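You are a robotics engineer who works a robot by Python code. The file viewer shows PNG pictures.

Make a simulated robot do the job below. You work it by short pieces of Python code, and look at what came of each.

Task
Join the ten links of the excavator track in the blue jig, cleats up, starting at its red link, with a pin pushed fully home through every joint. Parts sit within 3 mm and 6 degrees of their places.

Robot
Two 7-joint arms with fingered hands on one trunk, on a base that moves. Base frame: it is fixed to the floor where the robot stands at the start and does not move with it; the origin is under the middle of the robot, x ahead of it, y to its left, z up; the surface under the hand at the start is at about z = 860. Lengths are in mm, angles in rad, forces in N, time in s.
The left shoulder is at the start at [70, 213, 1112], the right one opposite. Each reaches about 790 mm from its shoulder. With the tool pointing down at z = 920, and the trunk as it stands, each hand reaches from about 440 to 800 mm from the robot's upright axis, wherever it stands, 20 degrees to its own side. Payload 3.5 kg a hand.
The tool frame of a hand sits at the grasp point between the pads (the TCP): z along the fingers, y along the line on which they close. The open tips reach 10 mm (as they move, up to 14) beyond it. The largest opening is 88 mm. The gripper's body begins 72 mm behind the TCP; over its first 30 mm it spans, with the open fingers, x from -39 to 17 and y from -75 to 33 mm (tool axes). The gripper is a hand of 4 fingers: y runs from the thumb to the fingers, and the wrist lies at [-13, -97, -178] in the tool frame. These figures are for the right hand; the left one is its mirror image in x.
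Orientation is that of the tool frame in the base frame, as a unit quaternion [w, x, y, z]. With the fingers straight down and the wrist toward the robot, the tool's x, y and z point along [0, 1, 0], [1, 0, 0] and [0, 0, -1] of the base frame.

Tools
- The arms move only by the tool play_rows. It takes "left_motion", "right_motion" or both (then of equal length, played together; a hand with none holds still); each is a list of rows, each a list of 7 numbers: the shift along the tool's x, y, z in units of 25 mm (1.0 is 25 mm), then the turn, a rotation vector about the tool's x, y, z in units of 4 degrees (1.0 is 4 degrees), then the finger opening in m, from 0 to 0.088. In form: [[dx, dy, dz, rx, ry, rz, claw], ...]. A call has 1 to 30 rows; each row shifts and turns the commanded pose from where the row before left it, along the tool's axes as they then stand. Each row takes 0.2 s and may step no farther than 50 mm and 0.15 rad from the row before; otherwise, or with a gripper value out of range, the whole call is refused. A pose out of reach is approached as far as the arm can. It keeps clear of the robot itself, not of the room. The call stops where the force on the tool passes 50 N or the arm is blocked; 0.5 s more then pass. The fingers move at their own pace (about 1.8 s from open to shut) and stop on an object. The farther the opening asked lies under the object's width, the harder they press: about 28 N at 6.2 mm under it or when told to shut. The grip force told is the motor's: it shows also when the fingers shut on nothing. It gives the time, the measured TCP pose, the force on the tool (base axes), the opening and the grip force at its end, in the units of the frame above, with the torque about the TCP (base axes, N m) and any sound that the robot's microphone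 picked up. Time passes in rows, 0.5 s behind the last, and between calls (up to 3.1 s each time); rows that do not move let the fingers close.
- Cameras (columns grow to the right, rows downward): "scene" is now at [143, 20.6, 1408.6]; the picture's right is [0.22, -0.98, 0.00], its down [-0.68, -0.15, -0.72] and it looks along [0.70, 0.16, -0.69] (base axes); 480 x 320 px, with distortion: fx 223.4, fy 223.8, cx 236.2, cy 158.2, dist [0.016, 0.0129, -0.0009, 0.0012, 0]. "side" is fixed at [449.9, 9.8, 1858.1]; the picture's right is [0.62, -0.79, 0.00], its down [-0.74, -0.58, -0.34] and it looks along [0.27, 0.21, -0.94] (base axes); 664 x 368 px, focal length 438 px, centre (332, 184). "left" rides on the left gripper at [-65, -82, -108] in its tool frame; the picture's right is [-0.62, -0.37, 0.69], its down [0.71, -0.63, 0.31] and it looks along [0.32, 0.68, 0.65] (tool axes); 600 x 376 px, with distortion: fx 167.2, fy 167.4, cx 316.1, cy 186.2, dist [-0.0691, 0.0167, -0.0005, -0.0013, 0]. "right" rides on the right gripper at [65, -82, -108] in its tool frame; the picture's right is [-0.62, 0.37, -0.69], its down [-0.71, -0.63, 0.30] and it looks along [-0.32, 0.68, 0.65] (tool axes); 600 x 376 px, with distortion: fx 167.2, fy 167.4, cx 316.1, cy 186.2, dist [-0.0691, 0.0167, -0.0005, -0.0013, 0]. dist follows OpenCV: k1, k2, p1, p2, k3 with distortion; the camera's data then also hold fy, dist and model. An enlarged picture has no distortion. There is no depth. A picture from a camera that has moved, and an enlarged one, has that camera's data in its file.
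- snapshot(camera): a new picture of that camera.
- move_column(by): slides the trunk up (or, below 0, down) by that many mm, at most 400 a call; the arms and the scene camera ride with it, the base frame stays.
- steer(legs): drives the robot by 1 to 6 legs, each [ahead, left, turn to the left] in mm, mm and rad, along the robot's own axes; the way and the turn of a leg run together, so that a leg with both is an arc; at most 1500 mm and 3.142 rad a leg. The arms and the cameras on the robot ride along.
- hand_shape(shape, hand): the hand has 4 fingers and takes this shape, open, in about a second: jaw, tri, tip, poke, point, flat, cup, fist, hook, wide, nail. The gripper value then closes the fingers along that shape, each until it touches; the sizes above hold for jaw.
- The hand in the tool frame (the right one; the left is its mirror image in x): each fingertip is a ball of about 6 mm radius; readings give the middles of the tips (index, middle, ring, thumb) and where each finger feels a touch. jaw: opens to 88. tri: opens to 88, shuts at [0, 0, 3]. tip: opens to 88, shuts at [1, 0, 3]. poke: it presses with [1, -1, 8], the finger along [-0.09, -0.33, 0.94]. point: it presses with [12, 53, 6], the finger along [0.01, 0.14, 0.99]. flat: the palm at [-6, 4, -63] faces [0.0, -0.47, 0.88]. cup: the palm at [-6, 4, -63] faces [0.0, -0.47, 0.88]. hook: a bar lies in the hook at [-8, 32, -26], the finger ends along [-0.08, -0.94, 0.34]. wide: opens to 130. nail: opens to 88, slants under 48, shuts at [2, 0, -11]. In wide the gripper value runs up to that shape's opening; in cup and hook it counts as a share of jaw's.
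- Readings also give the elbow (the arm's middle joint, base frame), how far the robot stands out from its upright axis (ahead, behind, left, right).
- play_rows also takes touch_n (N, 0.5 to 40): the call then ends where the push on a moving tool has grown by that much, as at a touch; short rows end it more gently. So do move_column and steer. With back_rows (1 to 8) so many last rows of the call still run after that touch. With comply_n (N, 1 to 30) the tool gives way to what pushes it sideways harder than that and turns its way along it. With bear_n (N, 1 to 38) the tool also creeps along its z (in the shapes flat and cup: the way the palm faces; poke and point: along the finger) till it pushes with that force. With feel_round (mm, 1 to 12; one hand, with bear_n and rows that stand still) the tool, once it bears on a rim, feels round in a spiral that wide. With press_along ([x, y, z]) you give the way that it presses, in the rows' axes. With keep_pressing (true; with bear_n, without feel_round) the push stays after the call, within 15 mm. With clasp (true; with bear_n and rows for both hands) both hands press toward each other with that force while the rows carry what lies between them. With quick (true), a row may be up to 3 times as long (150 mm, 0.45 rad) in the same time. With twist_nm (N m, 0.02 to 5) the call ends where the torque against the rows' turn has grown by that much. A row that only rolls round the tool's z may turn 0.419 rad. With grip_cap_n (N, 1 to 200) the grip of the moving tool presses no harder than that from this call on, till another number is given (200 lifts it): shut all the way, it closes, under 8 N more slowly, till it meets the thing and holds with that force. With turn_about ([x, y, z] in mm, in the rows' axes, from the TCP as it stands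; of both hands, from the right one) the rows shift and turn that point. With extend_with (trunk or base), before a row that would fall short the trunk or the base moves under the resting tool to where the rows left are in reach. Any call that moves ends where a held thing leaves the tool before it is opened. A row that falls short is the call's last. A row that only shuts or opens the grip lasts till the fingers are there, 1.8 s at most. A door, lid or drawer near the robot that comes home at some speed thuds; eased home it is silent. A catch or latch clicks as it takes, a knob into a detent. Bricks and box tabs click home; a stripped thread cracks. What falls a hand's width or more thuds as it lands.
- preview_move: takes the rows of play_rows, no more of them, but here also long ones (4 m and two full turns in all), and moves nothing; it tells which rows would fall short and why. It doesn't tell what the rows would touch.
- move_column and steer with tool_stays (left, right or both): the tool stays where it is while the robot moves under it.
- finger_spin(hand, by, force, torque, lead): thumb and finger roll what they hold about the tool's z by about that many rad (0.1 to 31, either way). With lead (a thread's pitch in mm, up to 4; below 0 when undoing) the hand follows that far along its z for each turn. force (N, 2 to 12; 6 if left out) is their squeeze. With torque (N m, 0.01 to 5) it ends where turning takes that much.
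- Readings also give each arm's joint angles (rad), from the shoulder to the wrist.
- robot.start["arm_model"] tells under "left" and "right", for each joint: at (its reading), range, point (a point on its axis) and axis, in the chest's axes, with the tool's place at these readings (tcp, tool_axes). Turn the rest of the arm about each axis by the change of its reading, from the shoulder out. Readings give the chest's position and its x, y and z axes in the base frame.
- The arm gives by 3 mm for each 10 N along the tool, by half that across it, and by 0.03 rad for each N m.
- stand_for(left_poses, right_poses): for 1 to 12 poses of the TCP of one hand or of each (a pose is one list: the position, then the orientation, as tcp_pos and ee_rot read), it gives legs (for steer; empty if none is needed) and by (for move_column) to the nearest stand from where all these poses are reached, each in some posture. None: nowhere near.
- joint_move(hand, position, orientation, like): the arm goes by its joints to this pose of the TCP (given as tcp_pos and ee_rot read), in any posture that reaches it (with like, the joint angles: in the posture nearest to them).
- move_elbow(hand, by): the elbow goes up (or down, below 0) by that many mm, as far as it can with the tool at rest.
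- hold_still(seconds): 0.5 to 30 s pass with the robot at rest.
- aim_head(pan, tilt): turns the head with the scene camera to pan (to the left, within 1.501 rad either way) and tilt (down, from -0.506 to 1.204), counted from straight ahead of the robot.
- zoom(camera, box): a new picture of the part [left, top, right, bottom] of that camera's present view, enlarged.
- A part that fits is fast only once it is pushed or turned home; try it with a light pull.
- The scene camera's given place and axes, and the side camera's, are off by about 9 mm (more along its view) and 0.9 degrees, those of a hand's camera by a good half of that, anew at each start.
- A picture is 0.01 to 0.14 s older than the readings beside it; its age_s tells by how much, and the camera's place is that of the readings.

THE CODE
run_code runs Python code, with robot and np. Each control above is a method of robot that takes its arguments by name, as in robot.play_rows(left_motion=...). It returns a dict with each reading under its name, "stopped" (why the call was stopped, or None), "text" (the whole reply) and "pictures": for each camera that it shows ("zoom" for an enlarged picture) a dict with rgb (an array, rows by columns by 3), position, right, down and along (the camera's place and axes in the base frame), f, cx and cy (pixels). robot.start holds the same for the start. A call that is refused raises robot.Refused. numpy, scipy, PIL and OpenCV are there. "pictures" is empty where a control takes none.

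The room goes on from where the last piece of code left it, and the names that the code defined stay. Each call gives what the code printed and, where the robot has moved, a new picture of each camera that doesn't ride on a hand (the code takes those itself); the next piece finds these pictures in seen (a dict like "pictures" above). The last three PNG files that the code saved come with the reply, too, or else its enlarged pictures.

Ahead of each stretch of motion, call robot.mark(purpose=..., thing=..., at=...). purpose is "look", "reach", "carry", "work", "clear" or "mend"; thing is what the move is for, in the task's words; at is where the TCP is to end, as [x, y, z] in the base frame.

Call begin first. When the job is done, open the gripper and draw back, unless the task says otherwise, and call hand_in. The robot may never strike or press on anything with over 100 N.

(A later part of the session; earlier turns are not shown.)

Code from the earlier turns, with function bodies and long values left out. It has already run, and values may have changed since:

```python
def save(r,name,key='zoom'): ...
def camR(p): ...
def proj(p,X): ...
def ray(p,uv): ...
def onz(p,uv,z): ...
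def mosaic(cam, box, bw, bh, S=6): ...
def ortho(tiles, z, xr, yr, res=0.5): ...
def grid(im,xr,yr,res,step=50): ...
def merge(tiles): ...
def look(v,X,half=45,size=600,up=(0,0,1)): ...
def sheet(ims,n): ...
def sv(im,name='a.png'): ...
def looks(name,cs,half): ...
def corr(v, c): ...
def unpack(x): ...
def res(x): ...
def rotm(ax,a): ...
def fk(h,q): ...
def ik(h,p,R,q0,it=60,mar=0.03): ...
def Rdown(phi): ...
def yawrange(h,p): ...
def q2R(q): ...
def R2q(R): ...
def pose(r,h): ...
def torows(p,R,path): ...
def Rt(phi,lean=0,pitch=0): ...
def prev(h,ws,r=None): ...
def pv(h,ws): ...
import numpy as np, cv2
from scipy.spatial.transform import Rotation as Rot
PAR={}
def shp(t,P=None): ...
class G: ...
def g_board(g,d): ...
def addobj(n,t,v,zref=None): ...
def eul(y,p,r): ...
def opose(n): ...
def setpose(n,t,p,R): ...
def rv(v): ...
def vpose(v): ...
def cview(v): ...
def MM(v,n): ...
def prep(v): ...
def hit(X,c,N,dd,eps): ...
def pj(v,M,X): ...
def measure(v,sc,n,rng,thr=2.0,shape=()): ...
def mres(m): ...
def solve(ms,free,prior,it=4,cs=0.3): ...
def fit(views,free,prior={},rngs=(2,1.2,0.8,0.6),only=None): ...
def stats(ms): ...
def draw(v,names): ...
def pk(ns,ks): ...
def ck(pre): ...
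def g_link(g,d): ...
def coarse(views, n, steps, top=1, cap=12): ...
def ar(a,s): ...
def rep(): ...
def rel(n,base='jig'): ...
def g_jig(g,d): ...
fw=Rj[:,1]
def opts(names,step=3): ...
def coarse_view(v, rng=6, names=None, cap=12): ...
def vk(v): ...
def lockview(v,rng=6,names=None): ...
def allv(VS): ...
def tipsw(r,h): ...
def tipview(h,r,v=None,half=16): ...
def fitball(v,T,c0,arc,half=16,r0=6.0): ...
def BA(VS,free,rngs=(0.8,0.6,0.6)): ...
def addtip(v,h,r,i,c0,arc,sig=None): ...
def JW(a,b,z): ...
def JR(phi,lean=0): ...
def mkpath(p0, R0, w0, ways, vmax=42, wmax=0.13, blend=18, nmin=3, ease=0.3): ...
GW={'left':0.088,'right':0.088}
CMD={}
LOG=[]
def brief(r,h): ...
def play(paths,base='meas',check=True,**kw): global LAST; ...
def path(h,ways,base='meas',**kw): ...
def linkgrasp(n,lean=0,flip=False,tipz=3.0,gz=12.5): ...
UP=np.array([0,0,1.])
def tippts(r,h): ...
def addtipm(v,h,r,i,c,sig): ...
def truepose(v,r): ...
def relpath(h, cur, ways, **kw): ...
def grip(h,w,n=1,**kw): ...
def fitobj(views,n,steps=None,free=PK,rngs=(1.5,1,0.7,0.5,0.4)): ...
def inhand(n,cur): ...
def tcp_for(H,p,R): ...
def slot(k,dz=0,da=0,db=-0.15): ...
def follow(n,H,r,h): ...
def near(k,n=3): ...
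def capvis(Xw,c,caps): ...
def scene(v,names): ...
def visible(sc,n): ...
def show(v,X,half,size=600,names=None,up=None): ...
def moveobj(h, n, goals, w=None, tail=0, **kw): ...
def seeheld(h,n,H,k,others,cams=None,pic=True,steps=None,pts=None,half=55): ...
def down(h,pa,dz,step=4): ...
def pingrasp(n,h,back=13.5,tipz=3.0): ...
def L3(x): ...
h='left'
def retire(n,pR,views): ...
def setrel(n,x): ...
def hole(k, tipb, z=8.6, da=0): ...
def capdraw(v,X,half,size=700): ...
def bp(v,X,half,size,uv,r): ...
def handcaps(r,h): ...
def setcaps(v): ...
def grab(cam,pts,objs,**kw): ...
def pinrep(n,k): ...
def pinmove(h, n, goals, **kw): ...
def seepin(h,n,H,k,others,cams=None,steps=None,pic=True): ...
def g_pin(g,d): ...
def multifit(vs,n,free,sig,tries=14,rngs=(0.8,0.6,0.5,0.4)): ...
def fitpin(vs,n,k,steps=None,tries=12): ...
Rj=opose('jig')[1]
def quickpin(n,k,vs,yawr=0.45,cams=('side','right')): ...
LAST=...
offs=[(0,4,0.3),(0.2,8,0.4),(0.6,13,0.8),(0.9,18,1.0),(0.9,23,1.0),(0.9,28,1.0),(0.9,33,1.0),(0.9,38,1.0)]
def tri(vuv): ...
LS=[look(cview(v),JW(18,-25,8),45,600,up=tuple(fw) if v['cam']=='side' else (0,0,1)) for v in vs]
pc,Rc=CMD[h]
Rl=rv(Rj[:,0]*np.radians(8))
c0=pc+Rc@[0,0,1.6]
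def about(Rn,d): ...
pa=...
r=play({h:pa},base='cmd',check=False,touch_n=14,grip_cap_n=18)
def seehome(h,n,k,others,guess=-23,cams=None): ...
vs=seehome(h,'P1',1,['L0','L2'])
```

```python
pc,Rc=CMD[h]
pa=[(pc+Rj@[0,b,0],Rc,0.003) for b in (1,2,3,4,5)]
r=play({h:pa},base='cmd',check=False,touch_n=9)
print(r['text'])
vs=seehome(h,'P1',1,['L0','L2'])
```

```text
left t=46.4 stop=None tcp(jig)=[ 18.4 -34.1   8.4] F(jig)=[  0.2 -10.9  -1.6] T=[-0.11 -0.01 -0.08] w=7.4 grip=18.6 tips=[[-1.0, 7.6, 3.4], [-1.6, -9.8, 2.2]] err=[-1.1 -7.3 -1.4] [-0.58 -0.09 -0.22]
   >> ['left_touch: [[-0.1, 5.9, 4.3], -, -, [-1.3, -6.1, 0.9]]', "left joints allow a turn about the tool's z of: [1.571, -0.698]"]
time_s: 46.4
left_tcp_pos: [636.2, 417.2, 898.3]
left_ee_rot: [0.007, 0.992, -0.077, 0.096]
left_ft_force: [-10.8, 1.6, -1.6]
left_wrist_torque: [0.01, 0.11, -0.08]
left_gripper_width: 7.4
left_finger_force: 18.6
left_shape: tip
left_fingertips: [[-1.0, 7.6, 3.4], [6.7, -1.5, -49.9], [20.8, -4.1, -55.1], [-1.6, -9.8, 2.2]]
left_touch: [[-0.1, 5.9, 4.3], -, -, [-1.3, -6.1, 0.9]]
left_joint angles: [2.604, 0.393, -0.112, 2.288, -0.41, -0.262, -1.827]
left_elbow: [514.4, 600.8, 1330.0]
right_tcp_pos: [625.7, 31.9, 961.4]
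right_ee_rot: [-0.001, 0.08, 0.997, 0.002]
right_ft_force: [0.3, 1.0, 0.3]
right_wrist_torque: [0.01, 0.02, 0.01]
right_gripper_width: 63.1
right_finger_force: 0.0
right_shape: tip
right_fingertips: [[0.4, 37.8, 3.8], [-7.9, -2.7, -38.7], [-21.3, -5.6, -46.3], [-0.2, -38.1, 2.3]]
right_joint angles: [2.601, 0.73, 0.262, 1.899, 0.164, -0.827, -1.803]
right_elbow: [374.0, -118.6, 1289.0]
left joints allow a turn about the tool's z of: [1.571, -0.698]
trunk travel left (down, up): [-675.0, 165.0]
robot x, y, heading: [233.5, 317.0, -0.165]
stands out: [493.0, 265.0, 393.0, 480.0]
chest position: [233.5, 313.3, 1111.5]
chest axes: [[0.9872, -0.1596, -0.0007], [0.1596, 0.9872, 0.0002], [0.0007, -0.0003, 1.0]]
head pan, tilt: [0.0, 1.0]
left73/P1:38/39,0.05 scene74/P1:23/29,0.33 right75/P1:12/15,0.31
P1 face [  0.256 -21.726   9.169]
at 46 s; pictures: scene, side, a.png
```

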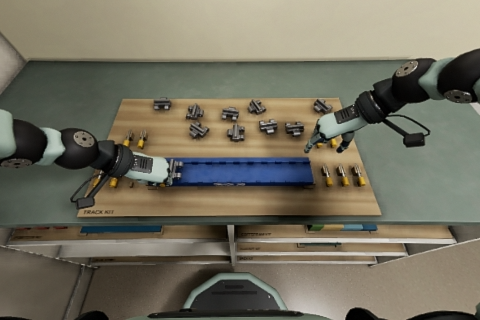

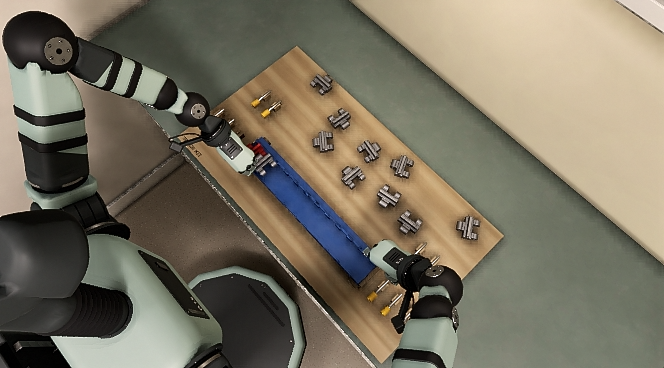

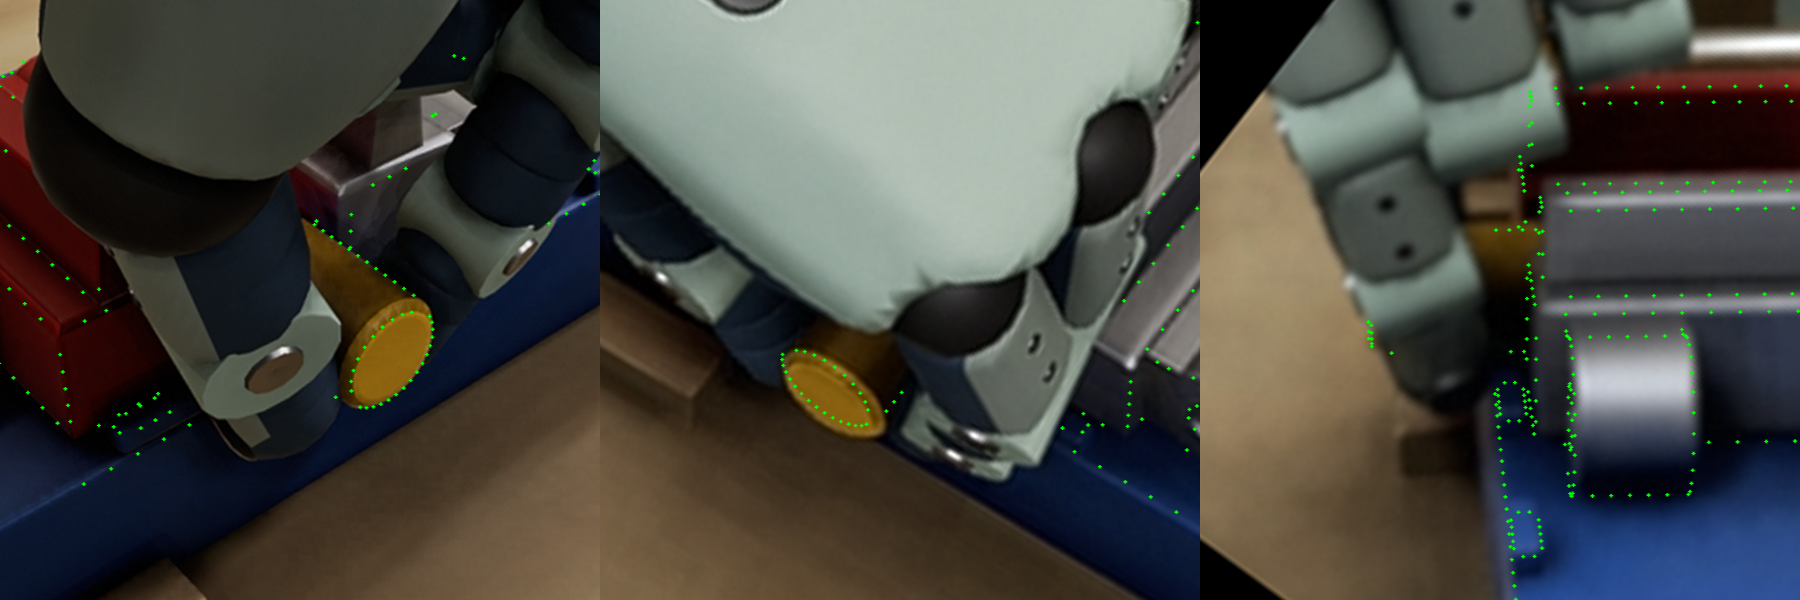

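```python
pc,Rc=CMD[h]
pa=[(pc+Rj@[0,b,0],Rc,0.003) for b in (-4,-7,-9.5,-9.5,-9.5)]
r=play({h:pa},base='cmd',check=False)
print(Rj.T@np.array(r['left_mean force']))
vs=seehome(h,'P1',1,['L0','L2'])
```

```text
left t=47.5 stop=None tcp(jig)=[ 19.4 -37.3   8.7] F(jig)=[-1.4 -0.  -1.4] T=[-0.05 -0.01  0.04] w=6.9 grip=18.3 tips=[[-1.0, 7.6, 3.4], [0.3, -10.3, 1.9]] err=[-0.  -1.  -1.1] [-0.   -0.07  0.12]
   >> ['left_touch: [[-1.1, 5.2, 1.7], -, -, [1.3, -5.9, 1.0]]', "left joints allow a turn about the tool's z of: [1.571, -0.524]"]
[-0.593  0.399 -1.27 ]
left76/P1:34/34,0.05 scene77/P1:23/29,0.26 right78/P1:9/9,0.13
P1 face [  0.219 -23.191   9.598]
at 48 s; pictures: scene, side, a.png
```

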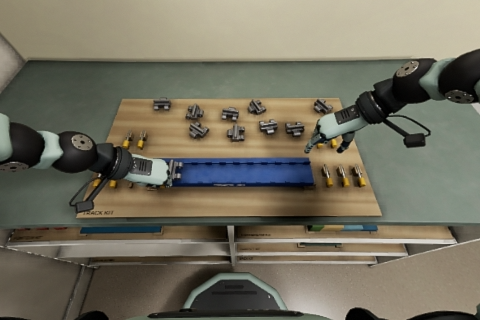

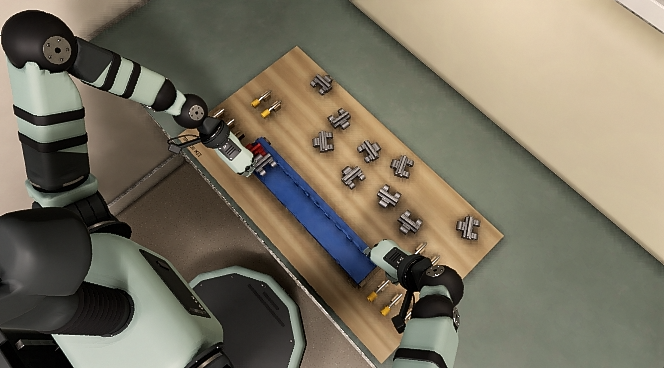

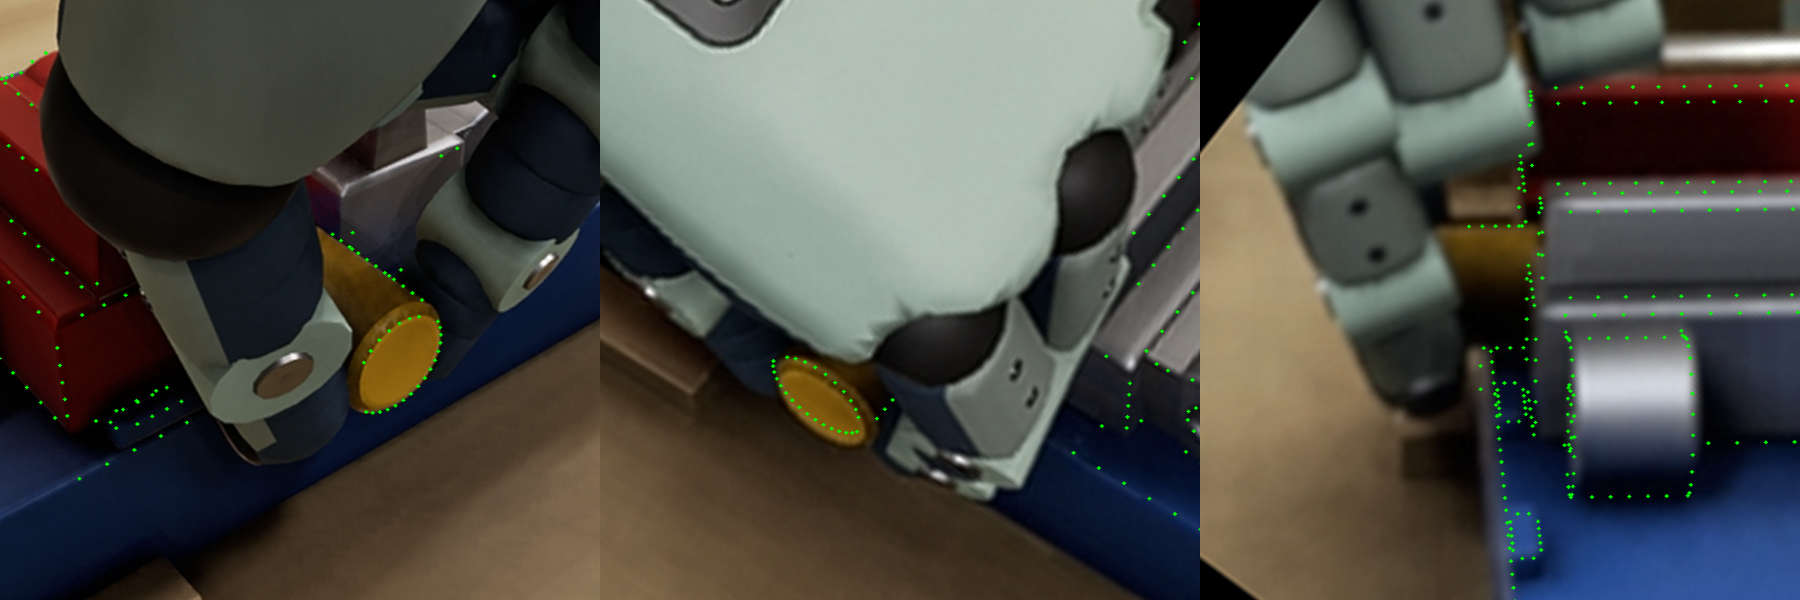

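```python
pc,Rc=CMD[h]
pa=[(pc+Rj@[0,b,0.3],Rc,0.003) for b in (3,6,9,11,13,15,16.5,18,19)]
r=play({h:pa},base='cmd',check=False,touch_n=24,grip_cap_n=28)
print([k for k in r if 'sound' in k], r['text'][-300:])
vs=seehome(h,'P1',1,['L0','L2'])
```

```text
left t=49.8 stop=None tcp(jig)=[ 18.9 -28.5  10.7] F(jig)=[ -1.6 -18.2   2.7] T=[-0.06  0.06 -0.07] w=6.1 grip=15.6 tips=[[-1.4, 6.0, 2.9], [-4.9, -9.5, 2.8]] err=[ -0.6 -11.2   0.6] [-0.81 -0.11 -0.22]
   >> ['left_touch: [[-2.2, 4.9, 4.4], -, -, [-3.5, -8.3, 4.4]]', "left joints allow a turn about the tool's z of: [1.571, -0.698]"]
[]  [1.571, -0.698]
trunk travel left (down, up): [-675.0, 165.0]
robot x, y, heading: [233.5, 317.0, -0.165]
stands out: [492.0, 265.0, 391.0, 480.0]
chest position: [230.6, 313.2, 1111.3]
chest axes: [[0.9872, -0.1596, 0.0009], [0.1596, 0.9872, 0.0], [-0.0009, 0.0001, 1.0]]
head pan, tilt: [0.0, 1.0]
left79/P1:41/43,0.09 scene80/P1:29/36,0.51 right81/P1:26/32,0.29
P1 face [  0.175 -21.577   9.226]
at 50 s; pictures: scene, side, a.png
```

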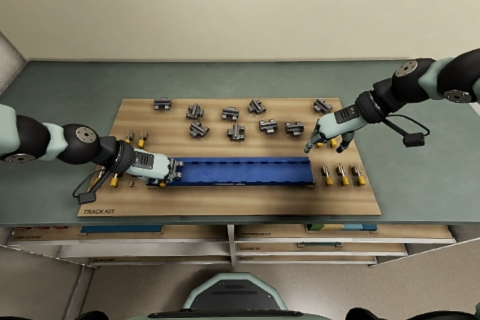

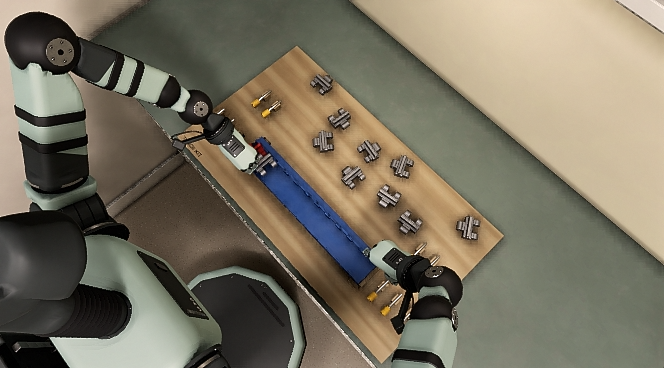

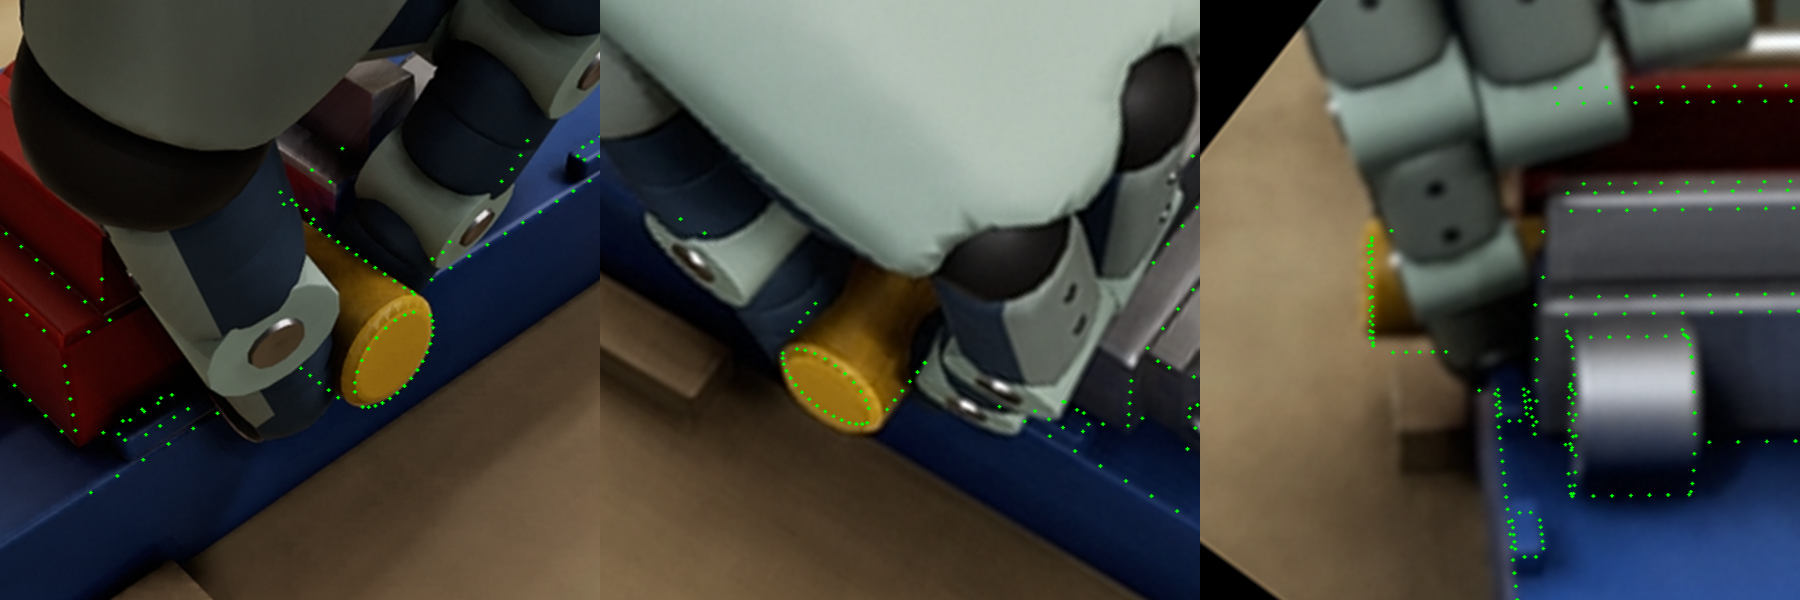

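```python
pc,Rc=CMD[h]
pa=[(pc+Rj@[0,b,0],Rc,0.003) for b in (-5,-10,-13.5,-13.5,-13.5)]
r=play({h:pa},base='cmd',check=False,grip_cap_n=14)
print(Rj.T@np.array(r['left_mean force']))
vs=seehome(h,'P1',1,['L0','L2'])
```

```text
left t=51.3 stop=None tcp(jig)=[ 19.7 -34.4   9.3] F(jig)=[ 0.3 -3.6 -2.6] T=[ 0.05  0.09 -0.06] w=5.2 grip=12.2 tips=[[-1.9, 7.0, 3.8], [0.1, -7.3, 1.3]] err=[ 0.2 -3.6 -0.8] [-0.02  0.15  0.14]
   >> ['left_touch: [[-1.0, 5.1, 1.6], -, -, [1.8, -8.2, 4.7]]', "left joints allow a turn about the tool's z of: [1.571, -0.524]"]
[-0.24  -2.604 -1.62 ]
left82/P1:13/32,0.11 scene83/P1:29/29,0.13 right84/P1:12/16,0.24
P1 face [  0.477 -22.572   9.271]
at 51 s; pictures: scene, side, a.png
```

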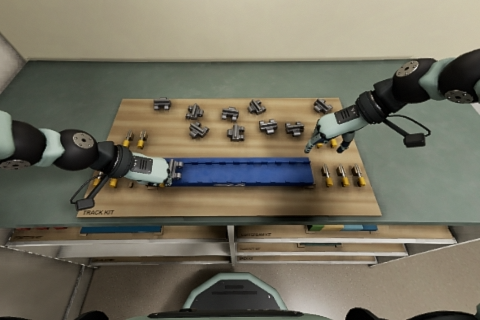

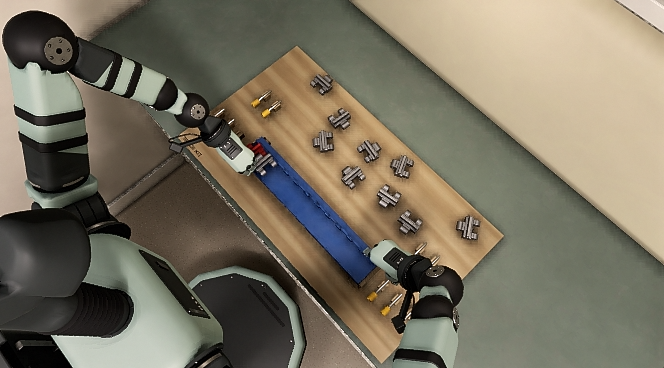

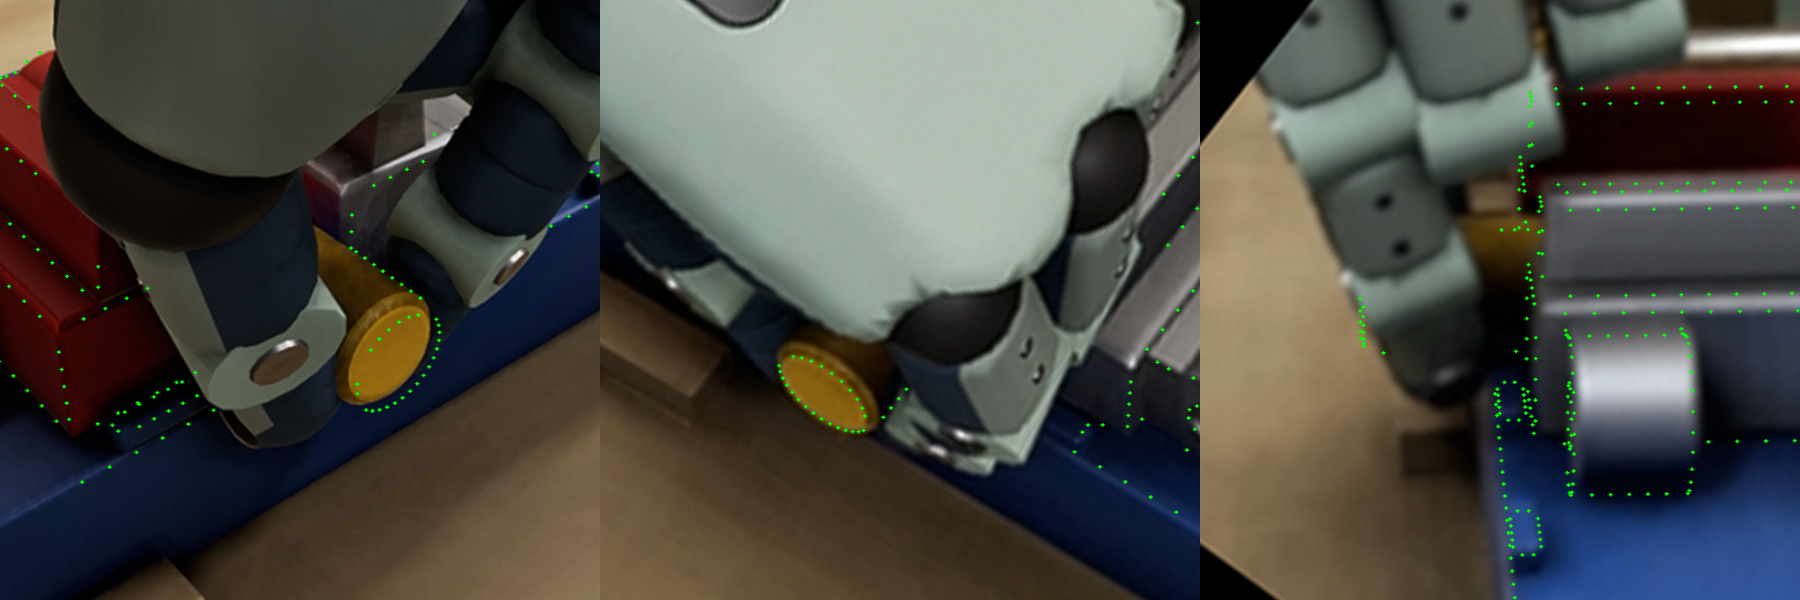

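```python
pc,Rc=CMD[h]
pa=[(pc+Rj@[0,b,0],Rc,0.003) for b in (-2.5,-4.5,-4.5,-4.5)]
r=play({h:pa},base='cmd',check=False)
print(Rj.T@np.array(r['left_mean force']))
vs=seehome(h,'P1',1,['L0','L2'])
```

```text
left t=52.5 stop=None tcp(jig)=[ 19.4 -34.9   7.3] F(jig)=[ 1.6  2.  -7.9] T=[-0.    0.01 -0.05] w=6.5 grip=14.6 tips=[[-1.2, 5.8, 3.1], [-3.1, -8.0, 1.9]] err=[-0.   0.4 -2.8] [-0.02  0.05  0.02]
   >> ['left_touch: [[-1.2, 5.1, 0.5], -, -, [-3.0, -6.0, 0.2]]', "left joints allow a turn about the tool's z of: [1.571, -0.524]"]
[ 0.956  2.194 -7.97 ]
left85/P1:29/30,0.07 scene86/P1:19/23,0.37 right87/P1:7/8,0.09
P1 face [  0.328 -21.432   9.284]
at 53 s; pictures: scene, side, a.png
```

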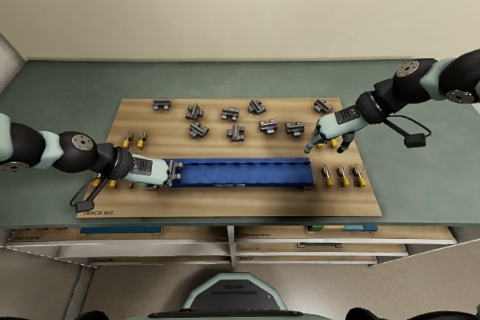

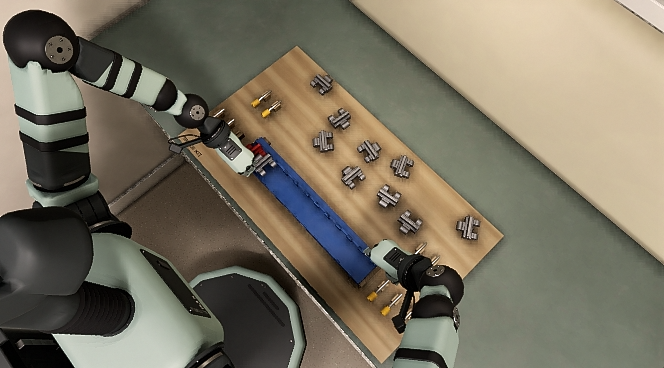

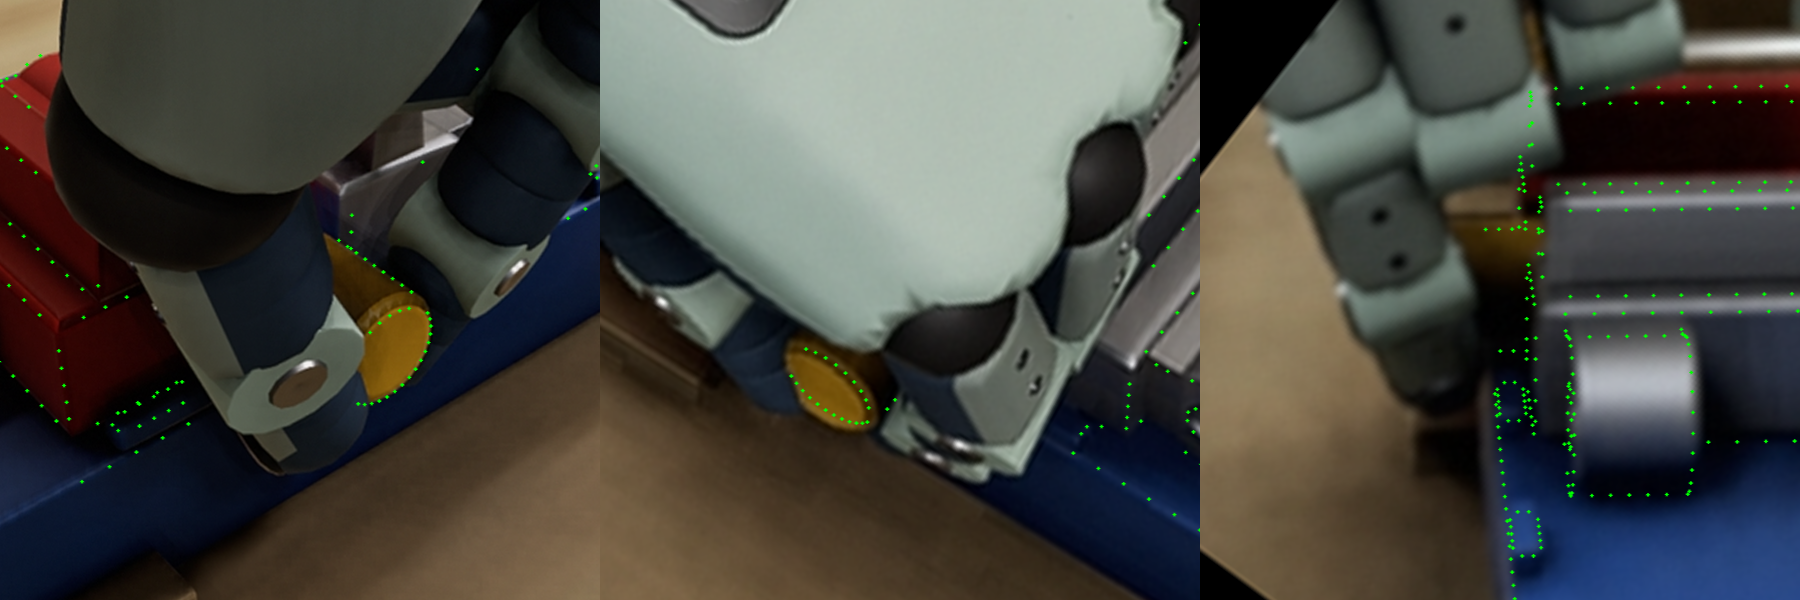

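```python
pc,Rc=CMD[h]
pa=[(pc+Rj@[0,b,z],Rc,0.003) for b,z in ((0,-2),(-1,-2.2),(-2,-2.2),(-2,-2.2),(-2,-2.2))]
r=play({h:pa},base='cmd',check=False,grip_cap_n=7)
print(Rj.T@np.array(r['left_mean force']))
vs=seehome(h,'P1',1,['L0','L2'])
```

```text
left t=54.0 stop=None tcp(jig)=[ 19.1 -36.5   5.9] F(jig)=[ 0.8  1.8 -4.6] T=[-0.02  0.02 -0.02] w=7.1 grip=7.0 tips=[[-1.2, 5.8, 3.1], [-4.8, -7.9, 2.4]] err=[-0.4  0.8 -2. ] [-0.02  0.05  0.02]
   >> ['left_touch: [[-0.9, 5.2, -0.3], -, -, [-4.1, -6.0, -2.3]]', "left joints allow a turn about the tool's z of: [1.571, -0.524]"]
[ 1.074  1.788 -3.65 ]
left88/P1:27/28,0.08 scene89/P1:19/22,0.52 right90/P1:8/10,0.07
P1 face [  0.118 -22.073   9.458]
at 54 s; pictures: scene, side, a.png
```

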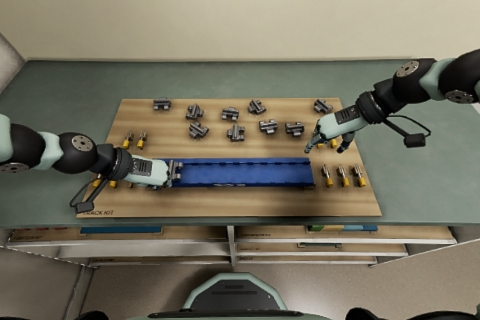

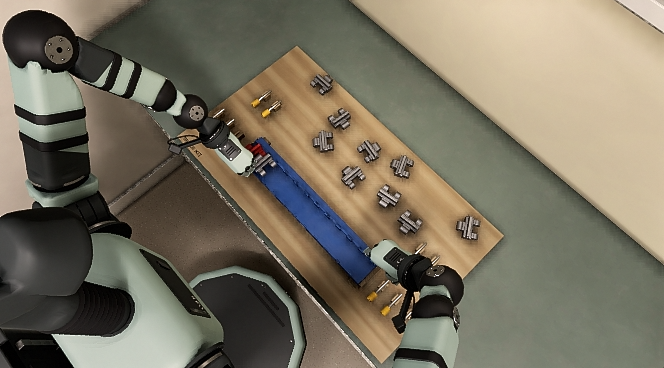

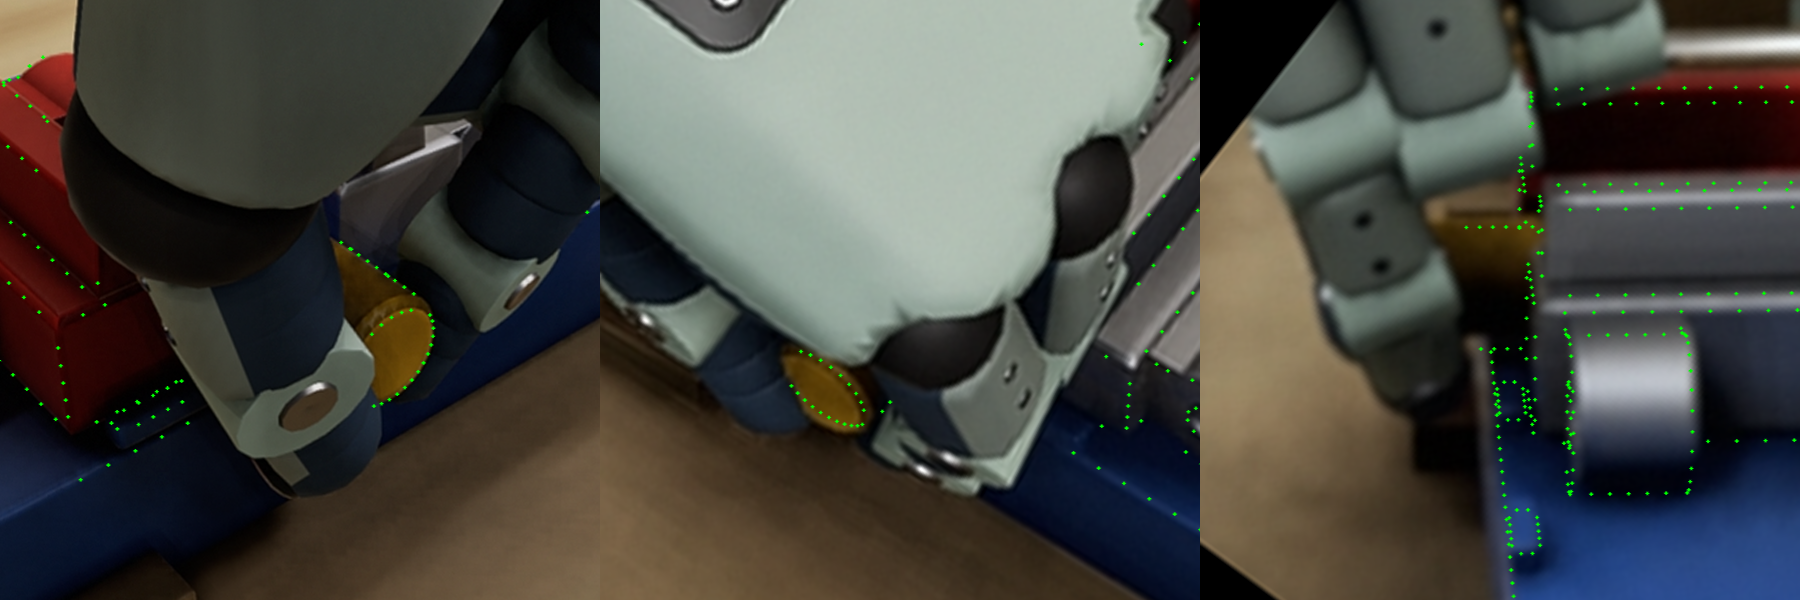

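```python
pc,Rc=CMD[h]
pa=[(pc+Rj@[0,b,z],Rc,0.003) for b,z in ((2.5,0.5),(5,1),(6.5,1))]
r=play({h:pa},base='cmd',check=False)
robot.mark(purpose='clear',thing='pin',at=L3(CMD[h][0]))
r=grip(h,0.022)
vs=seehome(h,'P1',1,['L0','L2'])
```

```text
left t=54.9 stop=None tcp(jig)=[ 18.1 -33.    7. ] F(jig)=[-0.8 -4.  -5.2] T=[ 0.01 -0.01 -0.04] w=6.2 grip=6.9 tips=[[-1.2, 5.8, 3.1], [-5.2, -8.0, 2.3]] err=[-1.3 -2.2 -1.9] [-0.12 -0.07  0.01]
   >> ['left_touch: [[-0.1, 5.4, 1.2], -, -, [-4.7, -5.0, -2.1]]', "left joints allow a turn about the tool's z of: [1.571, -0.524]"]
left t=57.4 stop=None tcp(jig)=[ 19.1 -35.6   7.9] F(jig)=[-0.7 -2.1  0. ] T=[ 0.    0.   -0.06] w=25.9 grip=1.8 tips=[[0.2, 19.9, 3.1], [-0.5, -18.1, 2.6]] err=[-0.3 -4.8 -1. ] [-0.02  0.06 -0.1 ]
   >> ['left_touch: [[5.1, 20.7, 9.7], -, -, -]', "left joints allow a turn about the tool's z of: [1.571, -0.524]"]
left91/P1:41/41,0.08 scene92/P1:21/34,0.16 right93/P1:7/8,0.21
P1 face [ -0.623 -21.778   7.87 ]
at 57 s; pictures: scene, side, a.png
```

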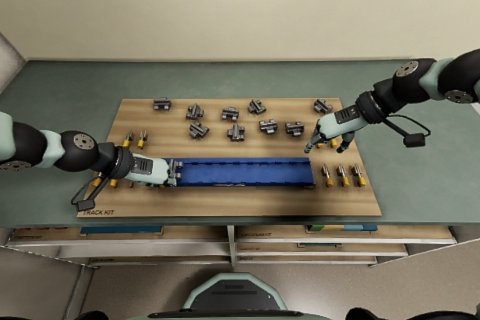

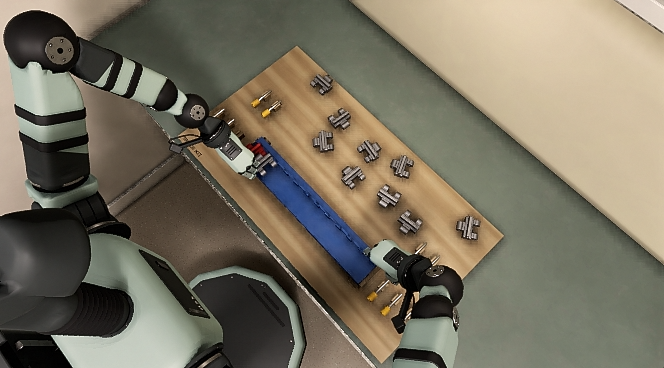

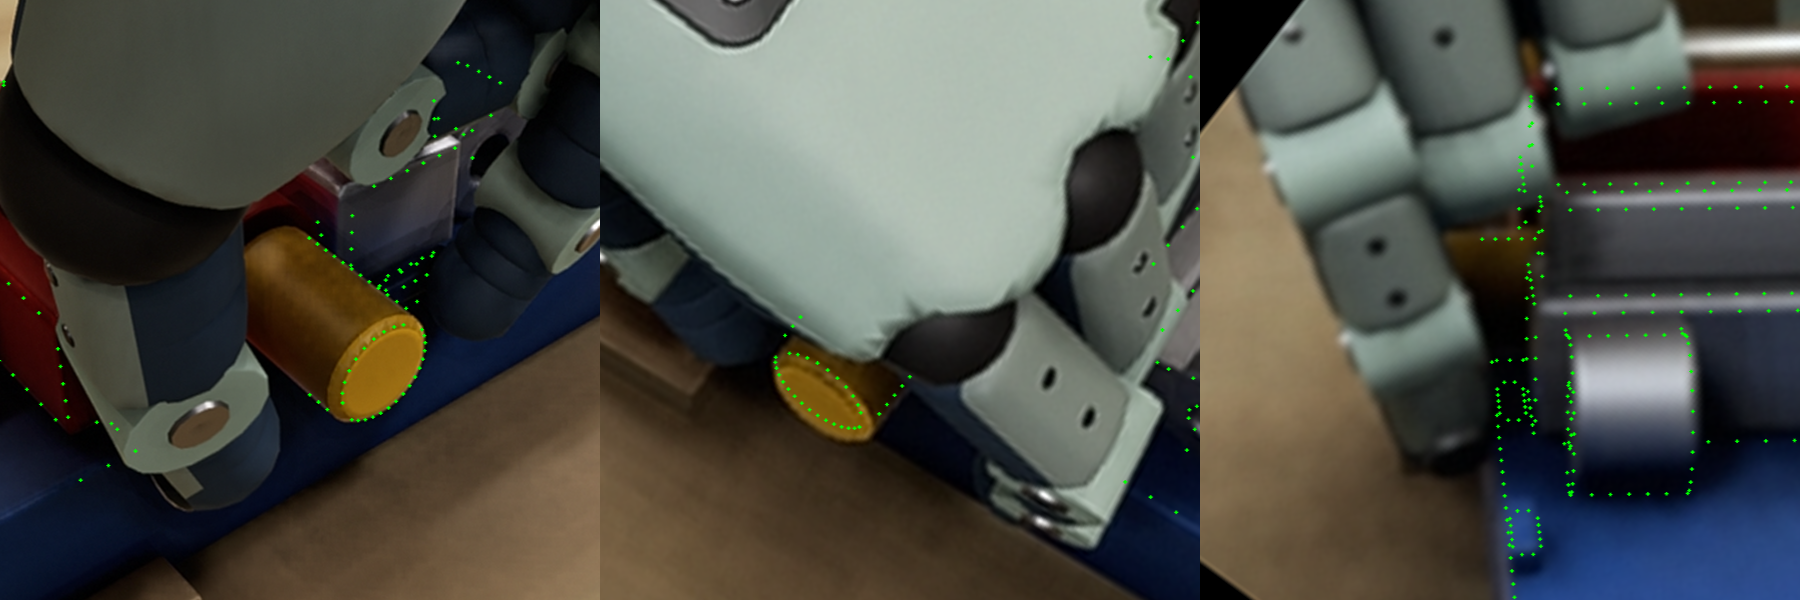

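```python
OFF={'left':Rj@np.array([-0.9,-1.5,-0.45]),'right':Rj@np.array([1.0,-0.2,1.5])}
def gopath(h,ways,**kw):
    return mkpath(*CMD[h],GW[h],[(np.array(p)-OFF[h],R,w) for p,R,w in ways],**kw)
def now(h): return CMD[h][0]+OFF[h],CMD[h][1]
LOOSE=['L1','L3','L4','L5','L6','L7','L8','L9','L10']; CHAIN=['L0','L2']; PINS=['P%d'%i for i in range(2,11)]; SET=['P1']
setpose('P1','pin',JW(18,-21.9,8.4),Rj)
def nearby(p,names,d): return [n for n in names if np.linalg.norm(opose(n)[0][:2]-p[:2])<d]
def checkgrasp(h,n,pg,Rg,pic=True):
    ob=nearby(pg,LOOSE+PINS,110)
    v=grab(h,np.vstack([opts([n]+ob[:4]),tippts(LAST,h)]),ob,pad=6)
    c,ms=lockview(v,3); print(stats(ms)); cur=truepose(v,LAST); R=opose(n)[1]
    d=R.T@(cur[0]-pg); print('tcp-goal (part axes)',d,'turn',np.degrees(R.T@Rot.from_matrix(cur[1]@Rg.T).as_rotvec()),'view',np.array([PAR[c] for c in vk(v)])*[1,1,1,1e3,1e3,1e3])
    if pic: sv(show(v,pg,50,700),'a.png')
    return v,cur,d
h='left'; n='L1'; pg,Rg=linkgrasp(n,lean=20,tipz=3.2,gz=12.3); p,R=now(h)
robot.mark(purpose='reach',thing='link',at=L3(pg))
top=JW(0,0,52)[2]; pb=p-7*Rj[:,1]
ways=[(pb+6*UP,R,0.022),(pb+28*UP,R,0.022),(np.r_[pb[:2],top],R,0.06),(np.r_[pg[:2],top-5],Rg,0.06),(pg+8*UP,Rg,0.06),(pg,Rg,0.06)]
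pa=gopath(h,ways,vmax=36,blend=16); print(len(pa))
r=play({h:pa},base='cmd',grip_cap_n=200)
v8,cur,d=checkgrasp(h,n,pg,Rg)
```

```text
17
left t=62.0 stop=None tcp(jig)=[-38.7 262.8  -4.8] F(jig)=[ 0.9 -0.3  0.5] T=[-0.04  0.01 -0.01] w=63.7 grip=0.1 tips=[[0.0, 35.1, 3.8], [0.6, -37.1, 3.0]] err=[-0.8  0.4  1. ] [-0.15  0.24 -0.1 ]
   >> ["left joints allow a turn about the tool's z of: [0.175, -2.967]"]
left94/L1:215/217,0.08
tcp-goal (part axes) [-2.467 -1.505  1.536] turn [-0.153 -0.05  -0.1  ] view [ 0.698  1.439 -0.905 -0.125 -2.272  0.347]
at 62 s; pictures: scene, side, a.png
```

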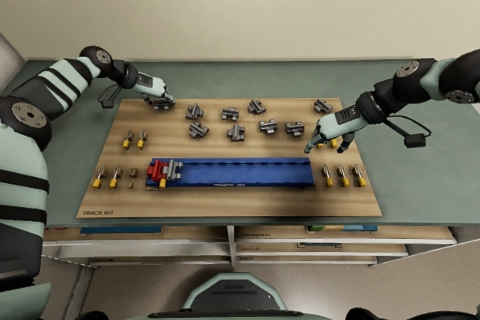

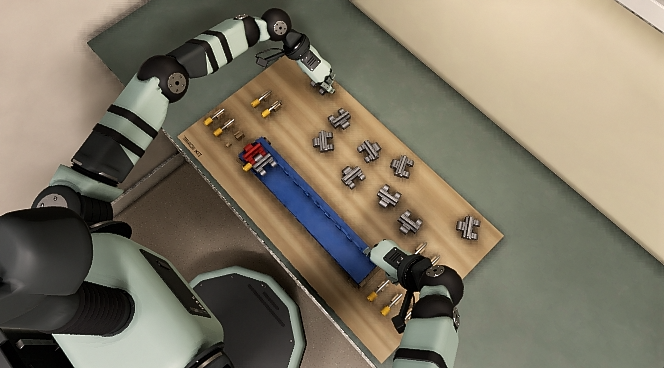

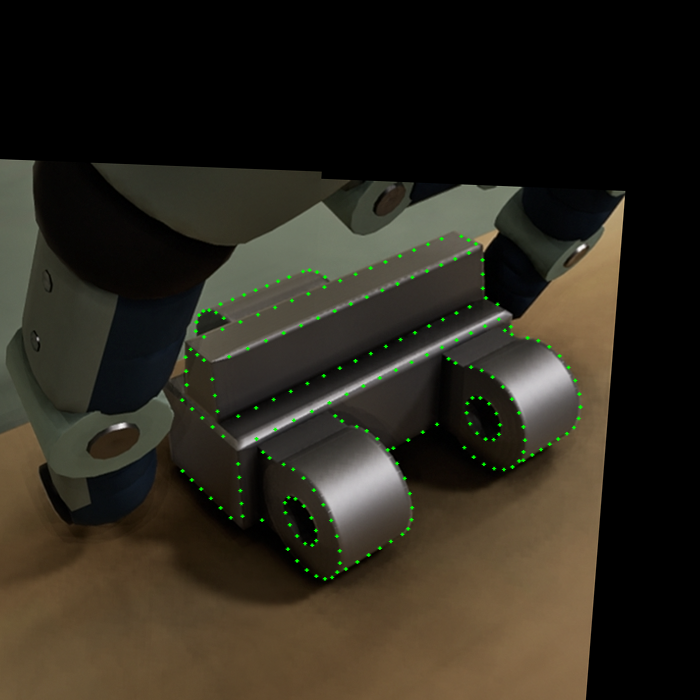

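```python
def closeon(h,cur,pg,Rg,w,tol=1.0,**kw):
    pc,Rc=CMD[h]; e=pg-cur[0]; pa=[]
    if np.abs(e).max()>tol: pc=pc+e; pa=[(pc,Rc,GW[h])]; got=pg
    else: got=cur[0]
    pa+=[(pc,Rc,w)]
    r=play({h:pa},base='cmd',check=False,**kw); return r,(got,cur[1])
def carry_link(h,n,k,cur,hover=18.5,via=None):
    H=inhand(n,cur); ph,Rh=tcp_for(H,*slot(k,hover)); p,R=now(h); w=GW[h]
    robot.mark(purpose='carry',thing='link',at=L3(tcp_for(H,*slot(k))[0]))
    top=ph[2]+20
    ways=[(np.r_[p[:2],top],R,w)]+([(np.r_[(p[:2]+ph[:2])/2,top+5],via,w)] if via is not None else [])+[(np.r_[ph[:2],top],Rh,w),(ph,Rh,w)]
    pa=gopath(h,ways,vmax=38,wmax=0.14,blend=20,ease=0.25); print(len(pa))
    return pa,H
r,cur=closeon(h,cur,pg,Rg,0.042)
assert r[h+'_finger_force']>5
OLD={n:opose(n)}
pa,H=carry_link(h,n,2,cur)
r=play({h:pa},base='cmd')
LOOSE.remove(n)
vs=seeheld(h,n,H,2,CHAIN[-2:]+SET[-2:],cams=[h,'side','scene','right'],steps=[ar(4,1),ar(3,1),ar(3,1),ar(0.03,0.03),ar(0.16,0.04),ar(0.03,0.03)])
```

```text
left t=63.6 stop=None tcp(jig)=[-39.  259.9  -8.5] F(jig)=[-0.9 -1.  -0.3] T=[-0.02  0.01 -0.02] w=39.3 grip=7.3 tips=[[1.9, 27.6, 2.5], [-0.3, -29.0, 2.0]] err=[-2.6  0.  -1.1] [-0.15  0.24 -0.1 ]
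   >> ['left_touch: [[0.1, 23.9, 3.0], -, -, [0.2, -26.0, 1.1]]', "left joints allow a turn about the tool's z of: [0.175, -2.967]"]
18
left t=68.2 stop=None tcp(jig)=[72.9  2.1 34.1] F(jig)=[ 0.2 -0.9 -1.3] T=[-0.01  0.02  0.  ] w=43.5 grip=6.8 tips=[[0.0, 26.9, 3.1], [-0.2, -29.9, 3.1]] err=[-1.   0.7 -0.9] [-0.02  0.38 -0.24]
   >> ['left_touch: [[-0.4, 24.3, 3.2], -, -, [0.2, -26.1, 3.2]]', "left joints allow a turn about the tool's z of: [3.142, -0.175]"]
left95/L1:163/167,0.08 side96/L1:34/41,0.09 right98/L1:179/206,0.33
L1 in jig [70.136 -0.487 21.229  0.962  0.794  0.154]
at 68 s; pictures: scene, side, a.png
```

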